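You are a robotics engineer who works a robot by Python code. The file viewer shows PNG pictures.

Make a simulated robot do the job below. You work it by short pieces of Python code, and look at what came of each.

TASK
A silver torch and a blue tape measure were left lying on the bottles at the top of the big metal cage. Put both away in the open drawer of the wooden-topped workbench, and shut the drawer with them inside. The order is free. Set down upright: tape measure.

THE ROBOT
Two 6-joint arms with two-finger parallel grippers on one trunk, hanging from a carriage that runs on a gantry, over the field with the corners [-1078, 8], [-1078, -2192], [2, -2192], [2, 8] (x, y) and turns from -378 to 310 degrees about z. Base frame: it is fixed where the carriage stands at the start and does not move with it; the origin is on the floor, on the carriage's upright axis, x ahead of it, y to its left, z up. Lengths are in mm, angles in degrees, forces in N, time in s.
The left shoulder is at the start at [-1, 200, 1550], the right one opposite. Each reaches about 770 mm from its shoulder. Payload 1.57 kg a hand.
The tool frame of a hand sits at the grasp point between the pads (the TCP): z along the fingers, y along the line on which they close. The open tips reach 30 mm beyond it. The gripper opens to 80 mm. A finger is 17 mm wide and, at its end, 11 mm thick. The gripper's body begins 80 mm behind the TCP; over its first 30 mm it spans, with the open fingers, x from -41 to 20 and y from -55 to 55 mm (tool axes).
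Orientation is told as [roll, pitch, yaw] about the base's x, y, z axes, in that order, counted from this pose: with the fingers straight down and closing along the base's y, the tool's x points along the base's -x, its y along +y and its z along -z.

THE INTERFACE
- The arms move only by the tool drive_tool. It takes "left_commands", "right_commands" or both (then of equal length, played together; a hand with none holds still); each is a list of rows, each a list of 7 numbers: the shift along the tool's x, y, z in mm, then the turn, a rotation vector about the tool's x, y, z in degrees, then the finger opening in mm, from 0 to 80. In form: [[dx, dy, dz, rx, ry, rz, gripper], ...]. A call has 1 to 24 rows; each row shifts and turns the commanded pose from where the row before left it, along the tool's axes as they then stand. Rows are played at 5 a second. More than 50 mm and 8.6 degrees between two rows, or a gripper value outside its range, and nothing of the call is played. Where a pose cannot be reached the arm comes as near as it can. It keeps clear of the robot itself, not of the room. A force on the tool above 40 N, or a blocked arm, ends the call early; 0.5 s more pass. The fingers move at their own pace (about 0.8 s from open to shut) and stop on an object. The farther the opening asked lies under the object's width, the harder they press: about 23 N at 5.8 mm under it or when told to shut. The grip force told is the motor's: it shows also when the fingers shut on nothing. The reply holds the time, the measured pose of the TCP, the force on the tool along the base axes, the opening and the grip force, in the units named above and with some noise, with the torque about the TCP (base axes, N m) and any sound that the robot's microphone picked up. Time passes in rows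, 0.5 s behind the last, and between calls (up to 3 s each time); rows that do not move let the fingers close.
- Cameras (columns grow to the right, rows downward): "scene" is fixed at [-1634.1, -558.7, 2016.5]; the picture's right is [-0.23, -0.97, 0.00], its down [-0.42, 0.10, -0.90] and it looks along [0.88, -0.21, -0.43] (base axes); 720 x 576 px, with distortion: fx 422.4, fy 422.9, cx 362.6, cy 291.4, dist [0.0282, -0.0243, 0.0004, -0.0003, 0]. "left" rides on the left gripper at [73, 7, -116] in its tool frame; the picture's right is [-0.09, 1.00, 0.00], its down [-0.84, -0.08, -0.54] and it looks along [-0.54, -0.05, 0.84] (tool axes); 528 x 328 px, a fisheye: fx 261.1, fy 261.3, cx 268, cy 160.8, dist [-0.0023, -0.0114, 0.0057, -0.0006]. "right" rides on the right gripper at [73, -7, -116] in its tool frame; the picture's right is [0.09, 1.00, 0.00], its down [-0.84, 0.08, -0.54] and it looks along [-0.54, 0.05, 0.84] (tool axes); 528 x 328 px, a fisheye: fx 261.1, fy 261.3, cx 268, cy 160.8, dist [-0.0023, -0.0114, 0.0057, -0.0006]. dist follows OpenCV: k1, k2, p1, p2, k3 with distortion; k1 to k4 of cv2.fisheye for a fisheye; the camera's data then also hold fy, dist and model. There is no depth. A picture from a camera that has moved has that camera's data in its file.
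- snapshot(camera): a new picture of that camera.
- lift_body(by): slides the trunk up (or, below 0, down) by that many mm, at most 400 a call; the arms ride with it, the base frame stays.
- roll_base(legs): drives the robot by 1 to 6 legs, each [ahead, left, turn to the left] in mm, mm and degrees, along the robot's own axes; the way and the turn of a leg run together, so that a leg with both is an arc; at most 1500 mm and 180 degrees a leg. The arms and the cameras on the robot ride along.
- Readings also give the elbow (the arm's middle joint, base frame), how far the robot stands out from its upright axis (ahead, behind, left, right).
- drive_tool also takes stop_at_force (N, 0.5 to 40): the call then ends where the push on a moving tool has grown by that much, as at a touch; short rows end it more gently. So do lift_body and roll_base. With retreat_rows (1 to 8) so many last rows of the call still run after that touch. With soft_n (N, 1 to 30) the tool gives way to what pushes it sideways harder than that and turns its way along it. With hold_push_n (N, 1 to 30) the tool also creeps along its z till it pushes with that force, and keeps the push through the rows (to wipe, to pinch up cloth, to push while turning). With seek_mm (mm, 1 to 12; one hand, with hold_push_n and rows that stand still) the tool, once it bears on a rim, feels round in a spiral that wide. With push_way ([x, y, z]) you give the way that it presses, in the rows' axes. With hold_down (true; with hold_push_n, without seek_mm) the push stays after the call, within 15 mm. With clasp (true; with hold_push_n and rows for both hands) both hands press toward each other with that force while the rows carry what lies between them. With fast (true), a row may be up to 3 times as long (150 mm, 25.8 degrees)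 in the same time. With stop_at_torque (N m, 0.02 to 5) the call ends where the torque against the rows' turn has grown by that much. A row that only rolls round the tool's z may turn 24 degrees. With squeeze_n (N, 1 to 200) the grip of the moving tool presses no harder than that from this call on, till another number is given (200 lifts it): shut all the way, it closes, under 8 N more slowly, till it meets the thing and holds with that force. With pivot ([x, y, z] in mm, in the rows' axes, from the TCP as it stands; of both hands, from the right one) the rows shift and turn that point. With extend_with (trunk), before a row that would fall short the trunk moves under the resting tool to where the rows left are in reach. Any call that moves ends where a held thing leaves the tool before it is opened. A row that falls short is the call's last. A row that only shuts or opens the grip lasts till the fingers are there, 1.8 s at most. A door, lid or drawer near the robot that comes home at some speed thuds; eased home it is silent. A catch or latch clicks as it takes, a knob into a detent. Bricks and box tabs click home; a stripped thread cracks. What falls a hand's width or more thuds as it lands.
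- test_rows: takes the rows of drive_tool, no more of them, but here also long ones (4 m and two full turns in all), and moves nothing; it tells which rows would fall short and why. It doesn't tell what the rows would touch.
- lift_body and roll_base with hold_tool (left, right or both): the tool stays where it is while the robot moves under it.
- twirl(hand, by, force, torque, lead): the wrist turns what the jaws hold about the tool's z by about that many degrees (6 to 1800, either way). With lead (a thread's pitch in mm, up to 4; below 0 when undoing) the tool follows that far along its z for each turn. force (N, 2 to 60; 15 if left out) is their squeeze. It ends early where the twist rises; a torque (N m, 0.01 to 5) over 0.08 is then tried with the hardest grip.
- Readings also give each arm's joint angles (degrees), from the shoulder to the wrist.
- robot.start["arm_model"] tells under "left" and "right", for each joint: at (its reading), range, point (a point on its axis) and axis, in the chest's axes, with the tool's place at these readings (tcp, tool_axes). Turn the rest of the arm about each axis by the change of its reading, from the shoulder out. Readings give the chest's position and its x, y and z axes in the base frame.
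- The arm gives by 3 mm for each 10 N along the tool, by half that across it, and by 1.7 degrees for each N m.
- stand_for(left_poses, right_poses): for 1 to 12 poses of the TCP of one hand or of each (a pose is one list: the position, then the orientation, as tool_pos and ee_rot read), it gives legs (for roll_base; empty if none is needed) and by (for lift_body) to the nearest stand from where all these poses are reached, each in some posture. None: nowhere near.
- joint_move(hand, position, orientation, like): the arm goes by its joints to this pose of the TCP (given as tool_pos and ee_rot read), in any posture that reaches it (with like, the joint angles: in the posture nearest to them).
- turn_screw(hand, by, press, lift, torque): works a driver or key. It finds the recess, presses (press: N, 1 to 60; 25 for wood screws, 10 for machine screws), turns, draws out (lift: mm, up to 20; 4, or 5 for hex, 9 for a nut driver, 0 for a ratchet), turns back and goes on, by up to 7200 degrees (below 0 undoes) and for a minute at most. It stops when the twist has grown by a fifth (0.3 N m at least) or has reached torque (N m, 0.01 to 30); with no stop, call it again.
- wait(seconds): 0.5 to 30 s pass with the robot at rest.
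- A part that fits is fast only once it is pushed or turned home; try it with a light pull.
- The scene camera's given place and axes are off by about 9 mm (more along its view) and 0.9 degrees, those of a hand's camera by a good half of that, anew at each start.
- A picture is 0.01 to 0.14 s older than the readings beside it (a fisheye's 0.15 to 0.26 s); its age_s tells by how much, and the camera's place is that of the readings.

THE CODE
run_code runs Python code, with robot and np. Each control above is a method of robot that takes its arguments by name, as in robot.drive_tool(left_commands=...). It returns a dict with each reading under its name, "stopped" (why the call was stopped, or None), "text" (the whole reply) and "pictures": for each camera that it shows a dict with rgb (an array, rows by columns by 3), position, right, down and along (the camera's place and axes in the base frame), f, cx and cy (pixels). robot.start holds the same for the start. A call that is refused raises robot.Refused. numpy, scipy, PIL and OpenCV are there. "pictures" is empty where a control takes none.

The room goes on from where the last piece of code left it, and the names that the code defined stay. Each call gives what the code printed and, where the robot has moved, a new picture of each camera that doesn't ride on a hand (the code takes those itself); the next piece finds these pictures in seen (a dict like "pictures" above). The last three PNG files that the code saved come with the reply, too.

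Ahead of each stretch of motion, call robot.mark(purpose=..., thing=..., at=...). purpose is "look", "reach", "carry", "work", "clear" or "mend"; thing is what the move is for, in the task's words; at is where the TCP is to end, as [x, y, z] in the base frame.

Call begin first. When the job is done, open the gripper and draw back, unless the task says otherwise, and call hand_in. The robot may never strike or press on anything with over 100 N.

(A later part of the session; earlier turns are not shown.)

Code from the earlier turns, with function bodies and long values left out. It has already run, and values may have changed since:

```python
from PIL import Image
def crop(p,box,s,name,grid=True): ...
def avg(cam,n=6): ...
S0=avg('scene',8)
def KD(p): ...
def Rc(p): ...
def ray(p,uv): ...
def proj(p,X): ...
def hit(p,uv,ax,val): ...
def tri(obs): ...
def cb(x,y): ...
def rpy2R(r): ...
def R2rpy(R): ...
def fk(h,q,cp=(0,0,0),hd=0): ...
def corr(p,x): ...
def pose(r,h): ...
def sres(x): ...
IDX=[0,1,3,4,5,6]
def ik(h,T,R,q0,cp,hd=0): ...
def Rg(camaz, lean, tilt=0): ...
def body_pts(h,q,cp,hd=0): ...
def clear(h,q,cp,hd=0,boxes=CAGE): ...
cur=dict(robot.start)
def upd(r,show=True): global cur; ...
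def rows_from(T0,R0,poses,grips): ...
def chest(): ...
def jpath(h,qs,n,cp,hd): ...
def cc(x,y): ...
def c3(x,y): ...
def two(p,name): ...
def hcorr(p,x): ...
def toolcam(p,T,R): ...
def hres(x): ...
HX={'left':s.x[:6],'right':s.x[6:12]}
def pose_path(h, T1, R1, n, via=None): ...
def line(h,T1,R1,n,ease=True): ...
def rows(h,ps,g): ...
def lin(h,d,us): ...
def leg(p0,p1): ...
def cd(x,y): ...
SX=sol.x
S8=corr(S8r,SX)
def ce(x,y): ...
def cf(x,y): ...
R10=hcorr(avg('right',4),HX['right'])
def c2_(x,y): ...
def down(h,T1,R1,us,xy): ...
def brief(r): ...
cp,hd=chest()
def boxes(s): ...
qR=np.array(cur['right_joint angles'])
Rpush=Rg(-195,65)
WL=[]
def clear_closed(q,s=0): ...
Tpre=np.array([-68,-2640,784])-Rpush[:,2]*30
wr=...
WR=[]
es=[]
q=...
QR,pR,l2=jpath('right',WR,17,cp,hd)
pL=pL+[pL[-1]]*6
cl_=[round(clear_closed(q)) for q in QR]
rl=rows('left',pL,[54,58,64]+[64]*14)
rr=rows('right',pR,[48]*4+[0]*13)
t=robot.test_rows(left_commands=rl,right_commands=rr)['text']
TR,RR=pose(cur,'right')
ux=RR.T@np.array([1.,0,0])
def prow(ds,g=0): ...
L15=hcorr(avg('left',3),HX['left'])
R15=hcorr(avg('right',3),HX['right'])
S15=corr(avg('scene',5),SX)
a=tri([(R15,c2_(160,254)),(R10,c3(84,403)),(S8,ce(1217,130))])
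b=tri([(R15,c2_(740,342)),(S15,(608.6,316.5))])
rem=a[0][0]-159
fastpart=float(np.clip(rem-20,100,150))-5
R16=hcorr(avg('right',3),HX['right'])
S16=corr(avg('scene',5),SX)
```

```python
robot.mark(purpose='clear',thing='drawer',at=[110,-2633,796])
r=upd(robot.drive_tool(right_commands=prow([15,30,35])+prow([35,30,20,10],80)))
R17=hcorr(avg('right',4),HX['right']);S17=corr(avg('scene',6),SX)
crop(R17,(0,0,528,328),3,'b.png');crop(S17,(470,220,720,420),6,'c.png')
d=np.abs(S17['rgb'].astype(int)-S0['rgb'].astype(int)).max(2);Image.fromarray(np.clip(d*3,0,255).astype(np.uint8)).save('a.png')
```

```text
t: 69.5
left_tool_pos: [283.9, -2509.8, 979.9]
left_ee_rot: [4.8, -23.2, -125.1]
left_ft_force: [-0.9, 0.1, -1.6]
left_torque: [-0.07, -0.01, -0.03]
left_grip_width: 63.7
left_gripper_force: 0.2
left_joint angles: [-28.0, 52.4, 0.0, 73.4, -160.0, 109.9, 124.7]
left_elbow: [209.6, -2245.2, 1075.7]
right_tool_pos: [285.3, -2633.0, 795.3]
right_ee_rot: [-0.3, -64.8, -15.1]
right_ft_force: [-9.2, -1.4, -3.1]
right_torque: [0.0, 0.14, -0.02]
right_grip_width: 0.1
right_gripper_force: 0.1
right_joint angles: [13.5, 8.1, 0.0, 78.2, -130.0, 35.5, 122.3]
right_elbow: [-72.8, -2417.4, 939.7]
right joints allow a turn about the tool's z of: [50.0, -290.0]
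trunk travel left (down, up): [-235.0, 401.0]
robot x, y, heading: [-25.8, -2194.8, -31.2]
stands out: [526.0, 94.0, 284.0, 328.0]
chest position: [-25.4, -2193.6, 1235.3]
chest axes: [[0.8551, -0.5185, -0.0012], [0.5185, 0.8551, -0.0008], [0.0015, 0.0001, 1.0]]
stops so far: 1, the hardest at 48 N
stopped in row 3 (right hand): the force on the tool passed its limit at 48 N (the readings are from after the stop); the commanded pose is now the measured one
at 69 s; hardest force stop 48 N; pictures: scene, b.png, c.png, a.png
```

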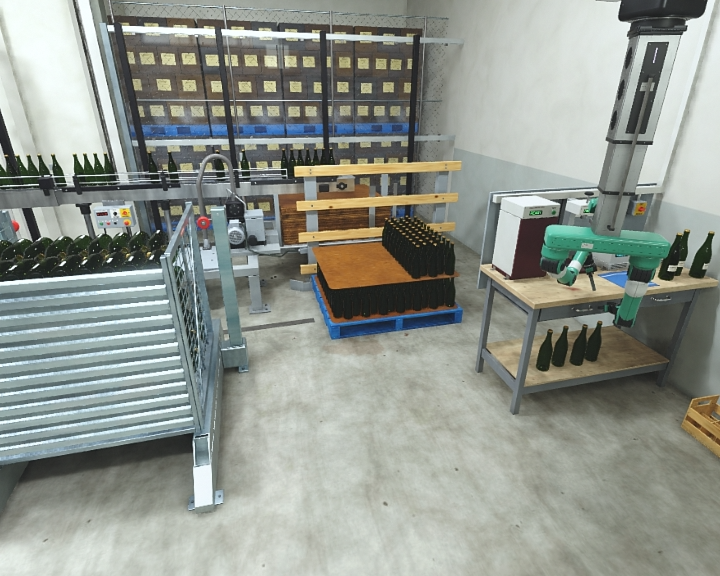

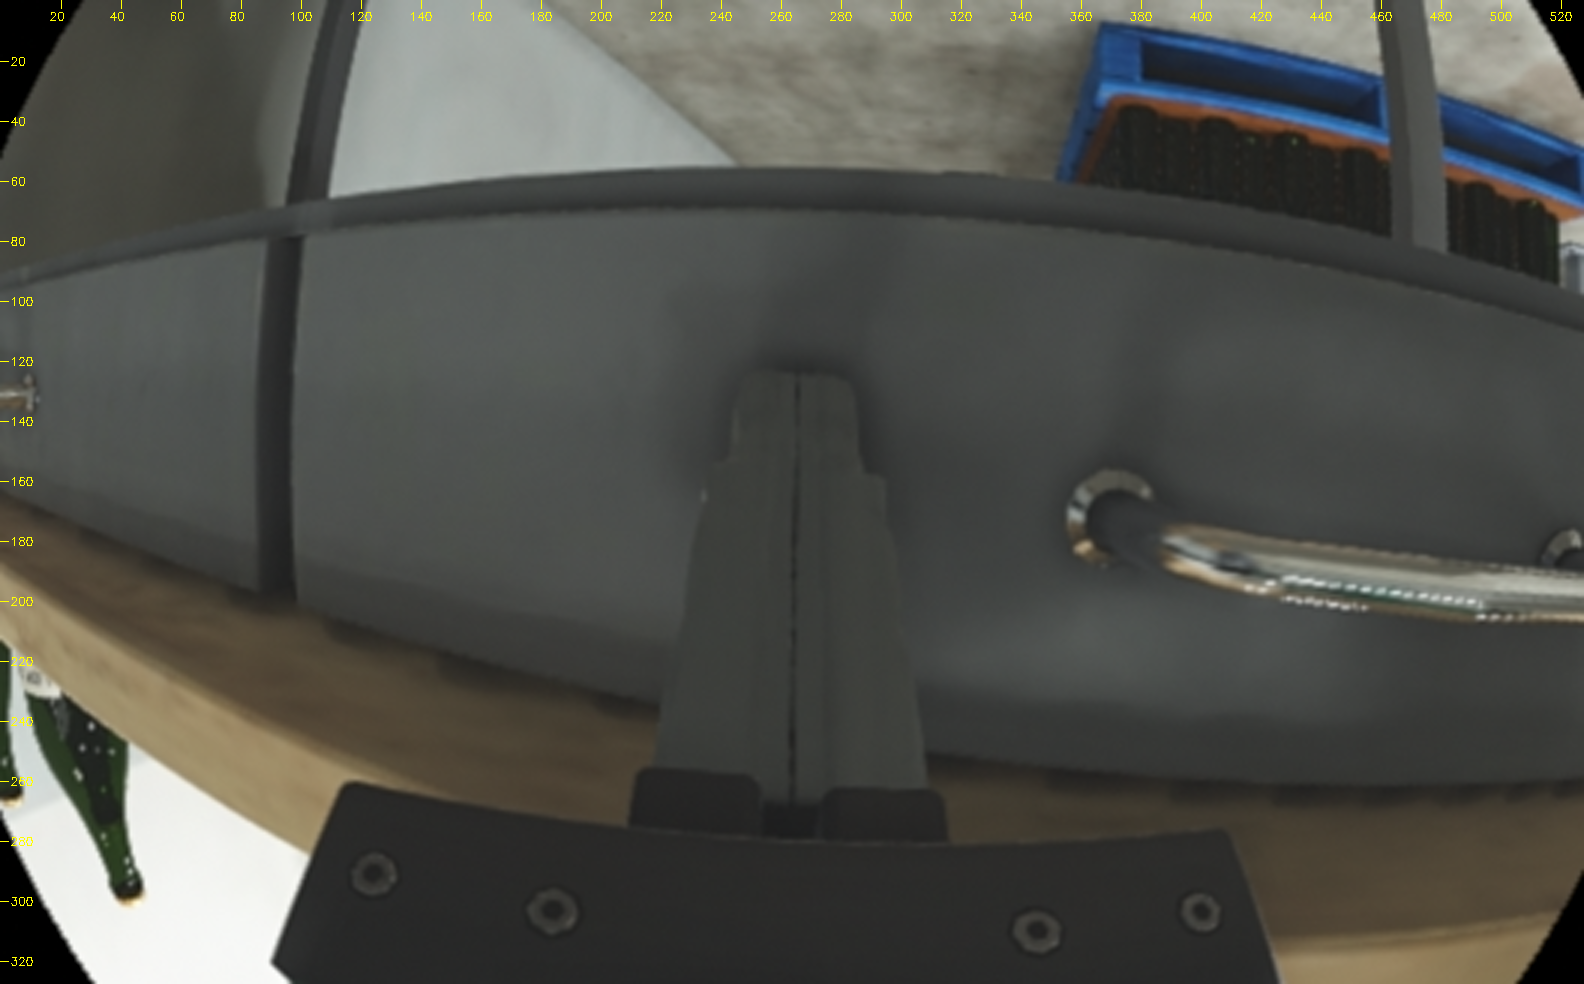

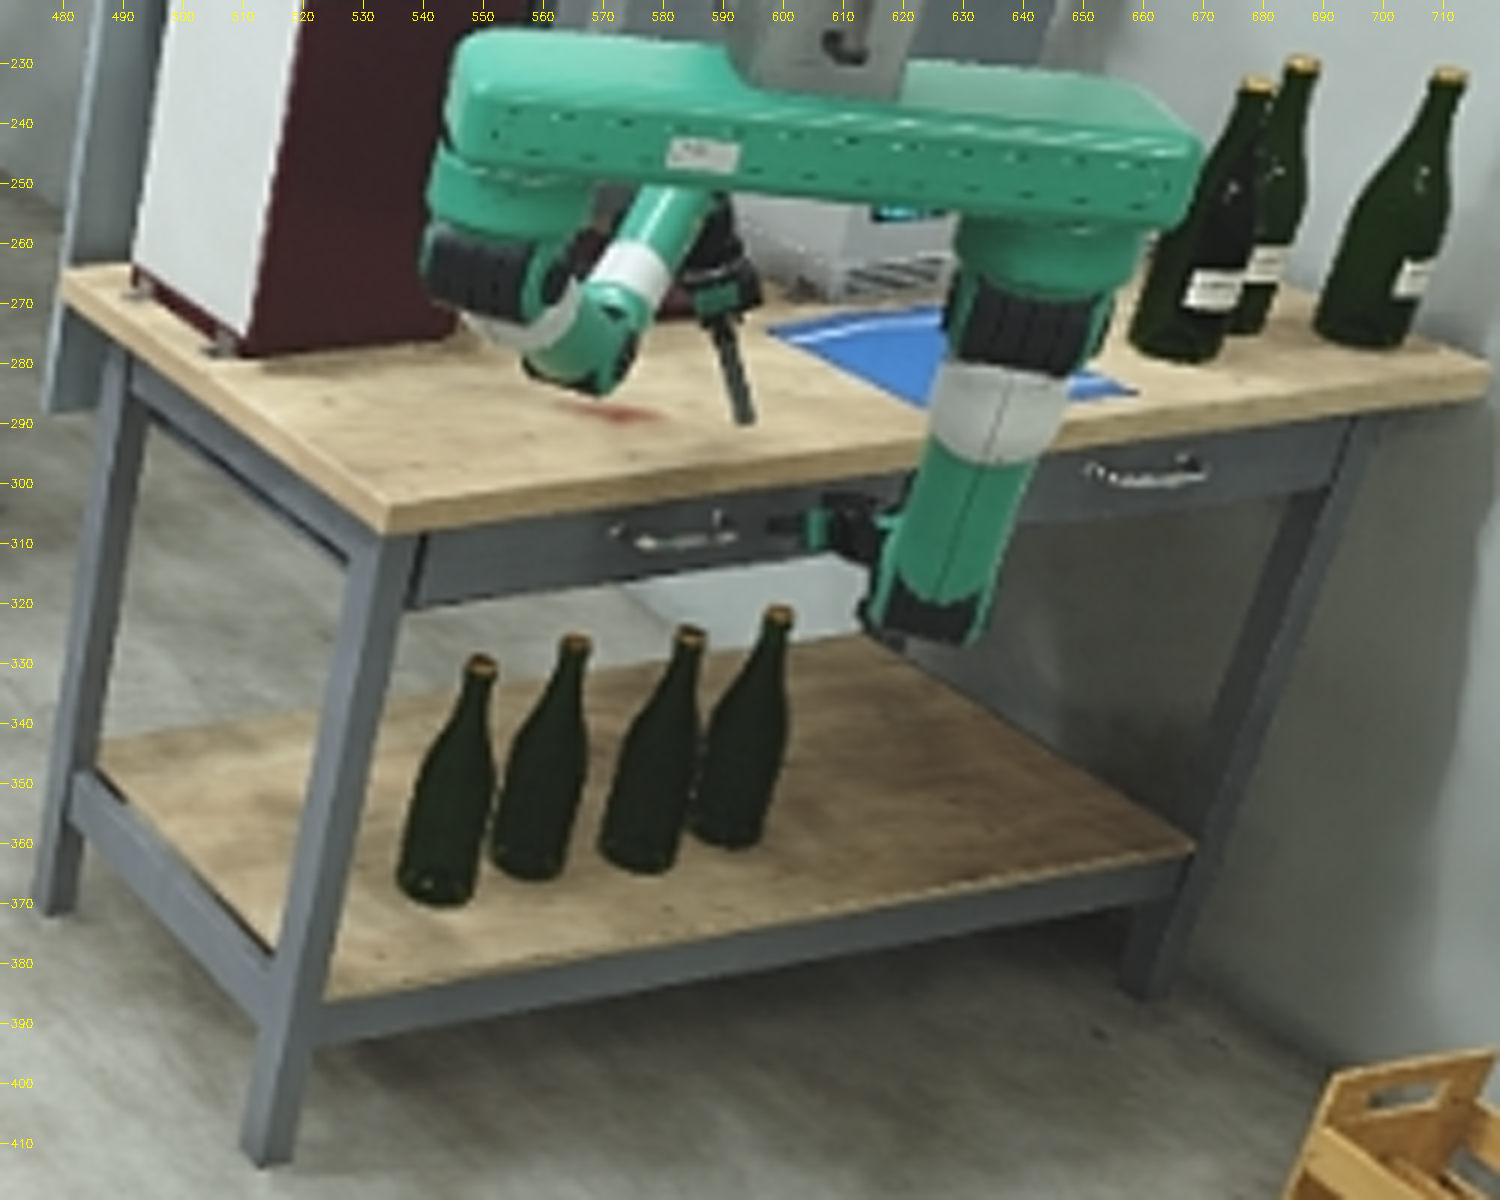

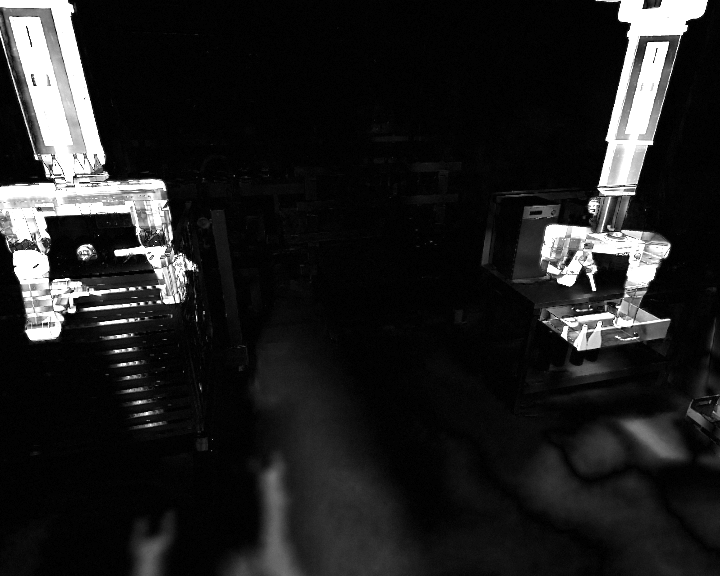

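```python
TR,RR=pose(cur,'right');ux=RR.T@np.array([1.,0,0])
rr=prow([-15,-30,-35])+prow([-35,-30,-20,-10],80)
end=TR+RR@np.sum(np.array(rr)[:,:3],0);print(end);assert end[0]<TR[0]-150
robot.mark(purpose='clear',thing='drawer',at=[float(v) for v in end])
r=upd(robot.drive_tool(right_commands=rr))
R18=hcorr(avg('right',4),HX['right']);S18=corr(avg('scene',6),SX)
crop(R18,(0,0,528,328),3,'b.png');crop(S18,(470,220,720,420),6,'c.png')
```

```text
[  110.3 -2633.    795.3]
t: 71.4
left_tool_pos: [285.1, -2510.0, 981.5]
left_ee_rot: [4.9, -23.2, -125.1]
left_ft_force: [0.2, -0.1, -0.3]
left_torque: [0.02, 0.0, 0.02]
left_grip_width: 63.7
left_gripper_force: 0.1
left_joint angles: [-28.0, 52.4, 0.0, 73.4, -160.0, 109.9, 124.7]
left_elbow: [209.6, -2245.2, 1075.7]
right_tool_pos: [112.8, -2634.0, 796.2]
right_ee_rot: [0.0, -65.1, -15.1]
right_ft_force: [0.4, 0.0, 0.1]
right_torque: [-0.03, 0.01, -0.03]
right_grip_width: 79.9
right_gripper_force: 0.1
right_joint angles: [47.3, -8.5, 0.0, 96.8, -116.7, 65.2, 100.2]
right_elbow: [-129.8, -2352.2, 928.9]
right joints allow a turn about the tool's z of: [70.0, -270.0]
trunk travel left (down, up): [-235.0, 401.0]
robot x, y, heading: [-25.9, -2194.8, -31.2]
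stands out: [476.0, 94.0, 285.0, 413.0]
chest position: [-24.0, -2191.8, 1234.1]
chest axes: [[0.8549, -0.5188, 0.0], [0.5188, 0.8549, 0.0], [0.0, 0.0, 1.0]]
stops so far: 1, the hardest at 48 N
at 71 s; pictures: scene, b.png, c.png
```

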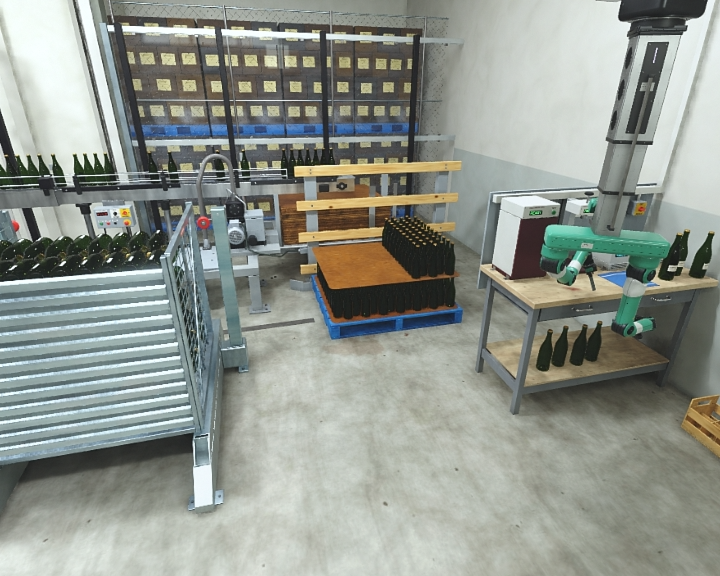

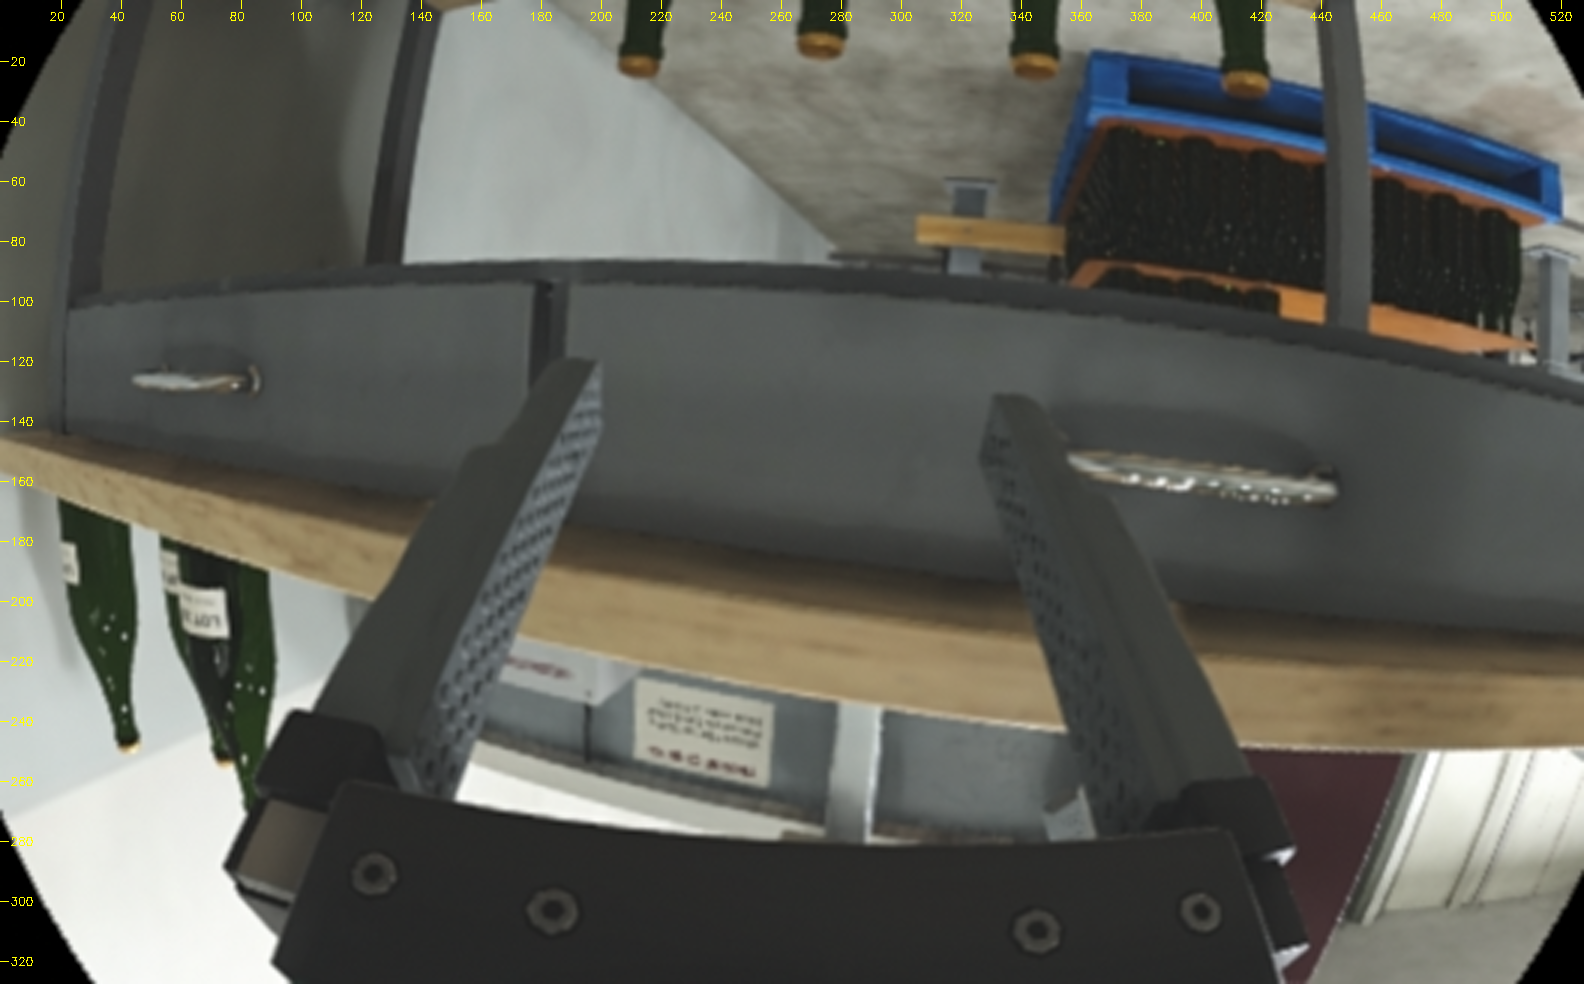

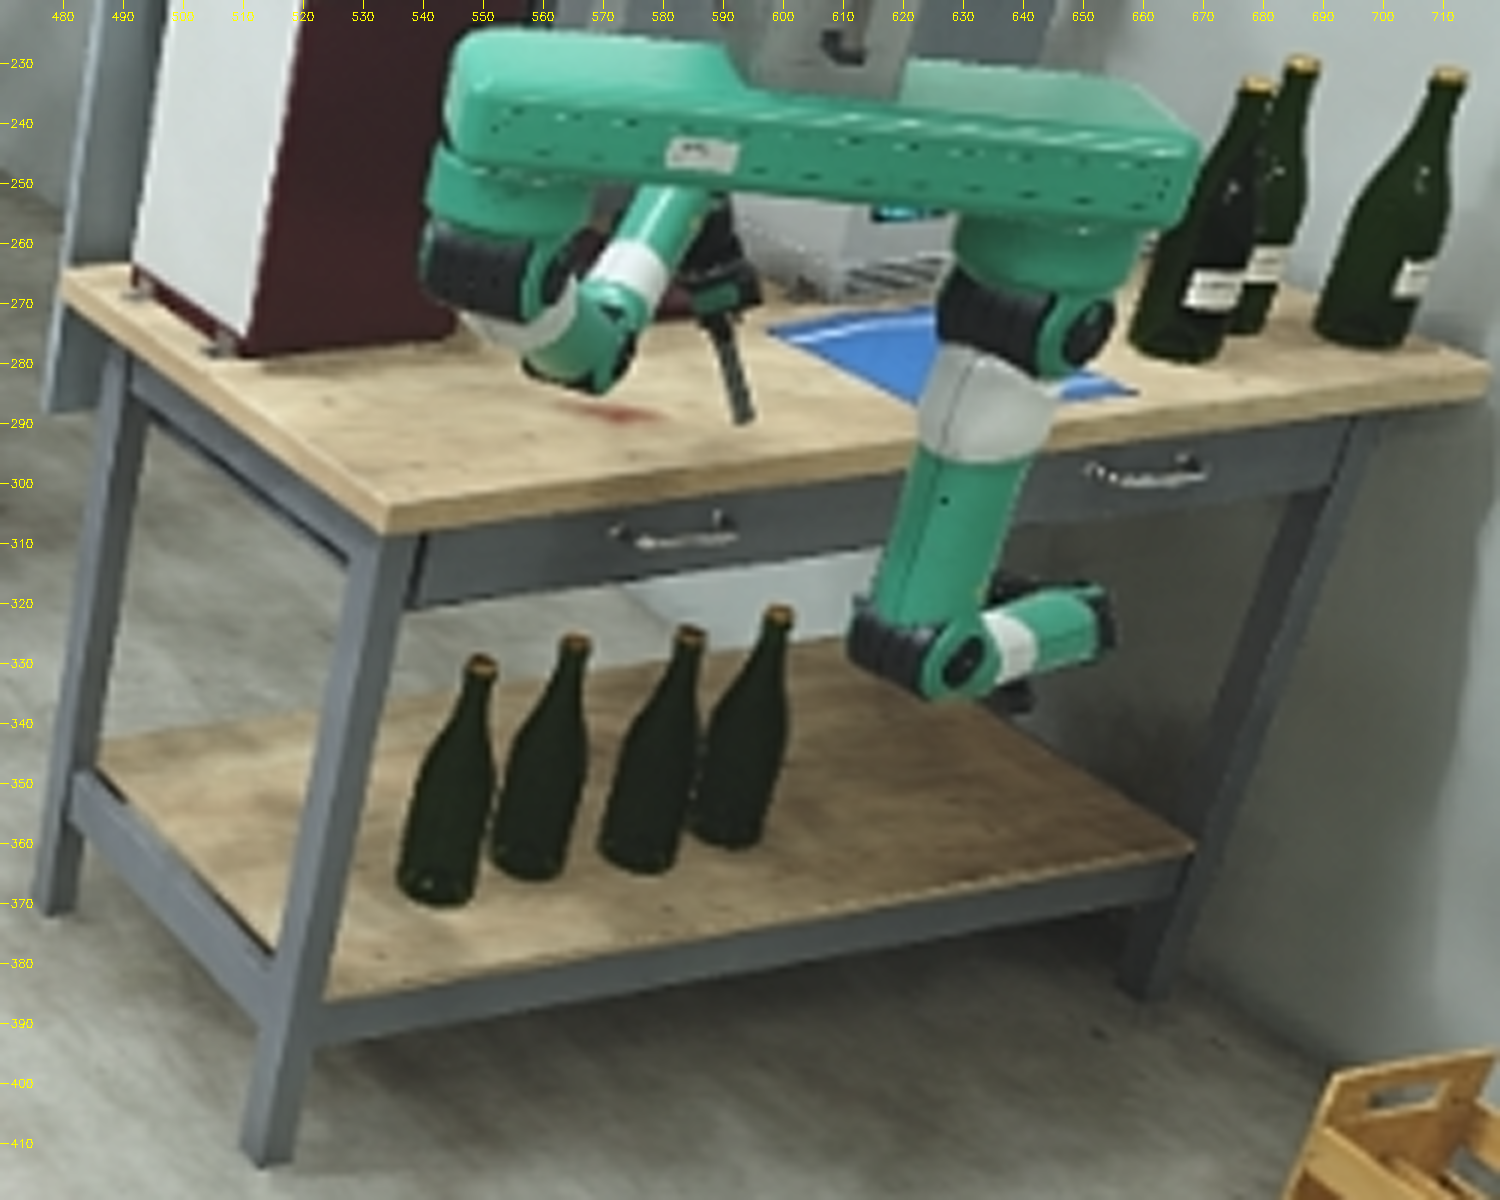

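Request:
hand_in()

```text
Handed in.
```

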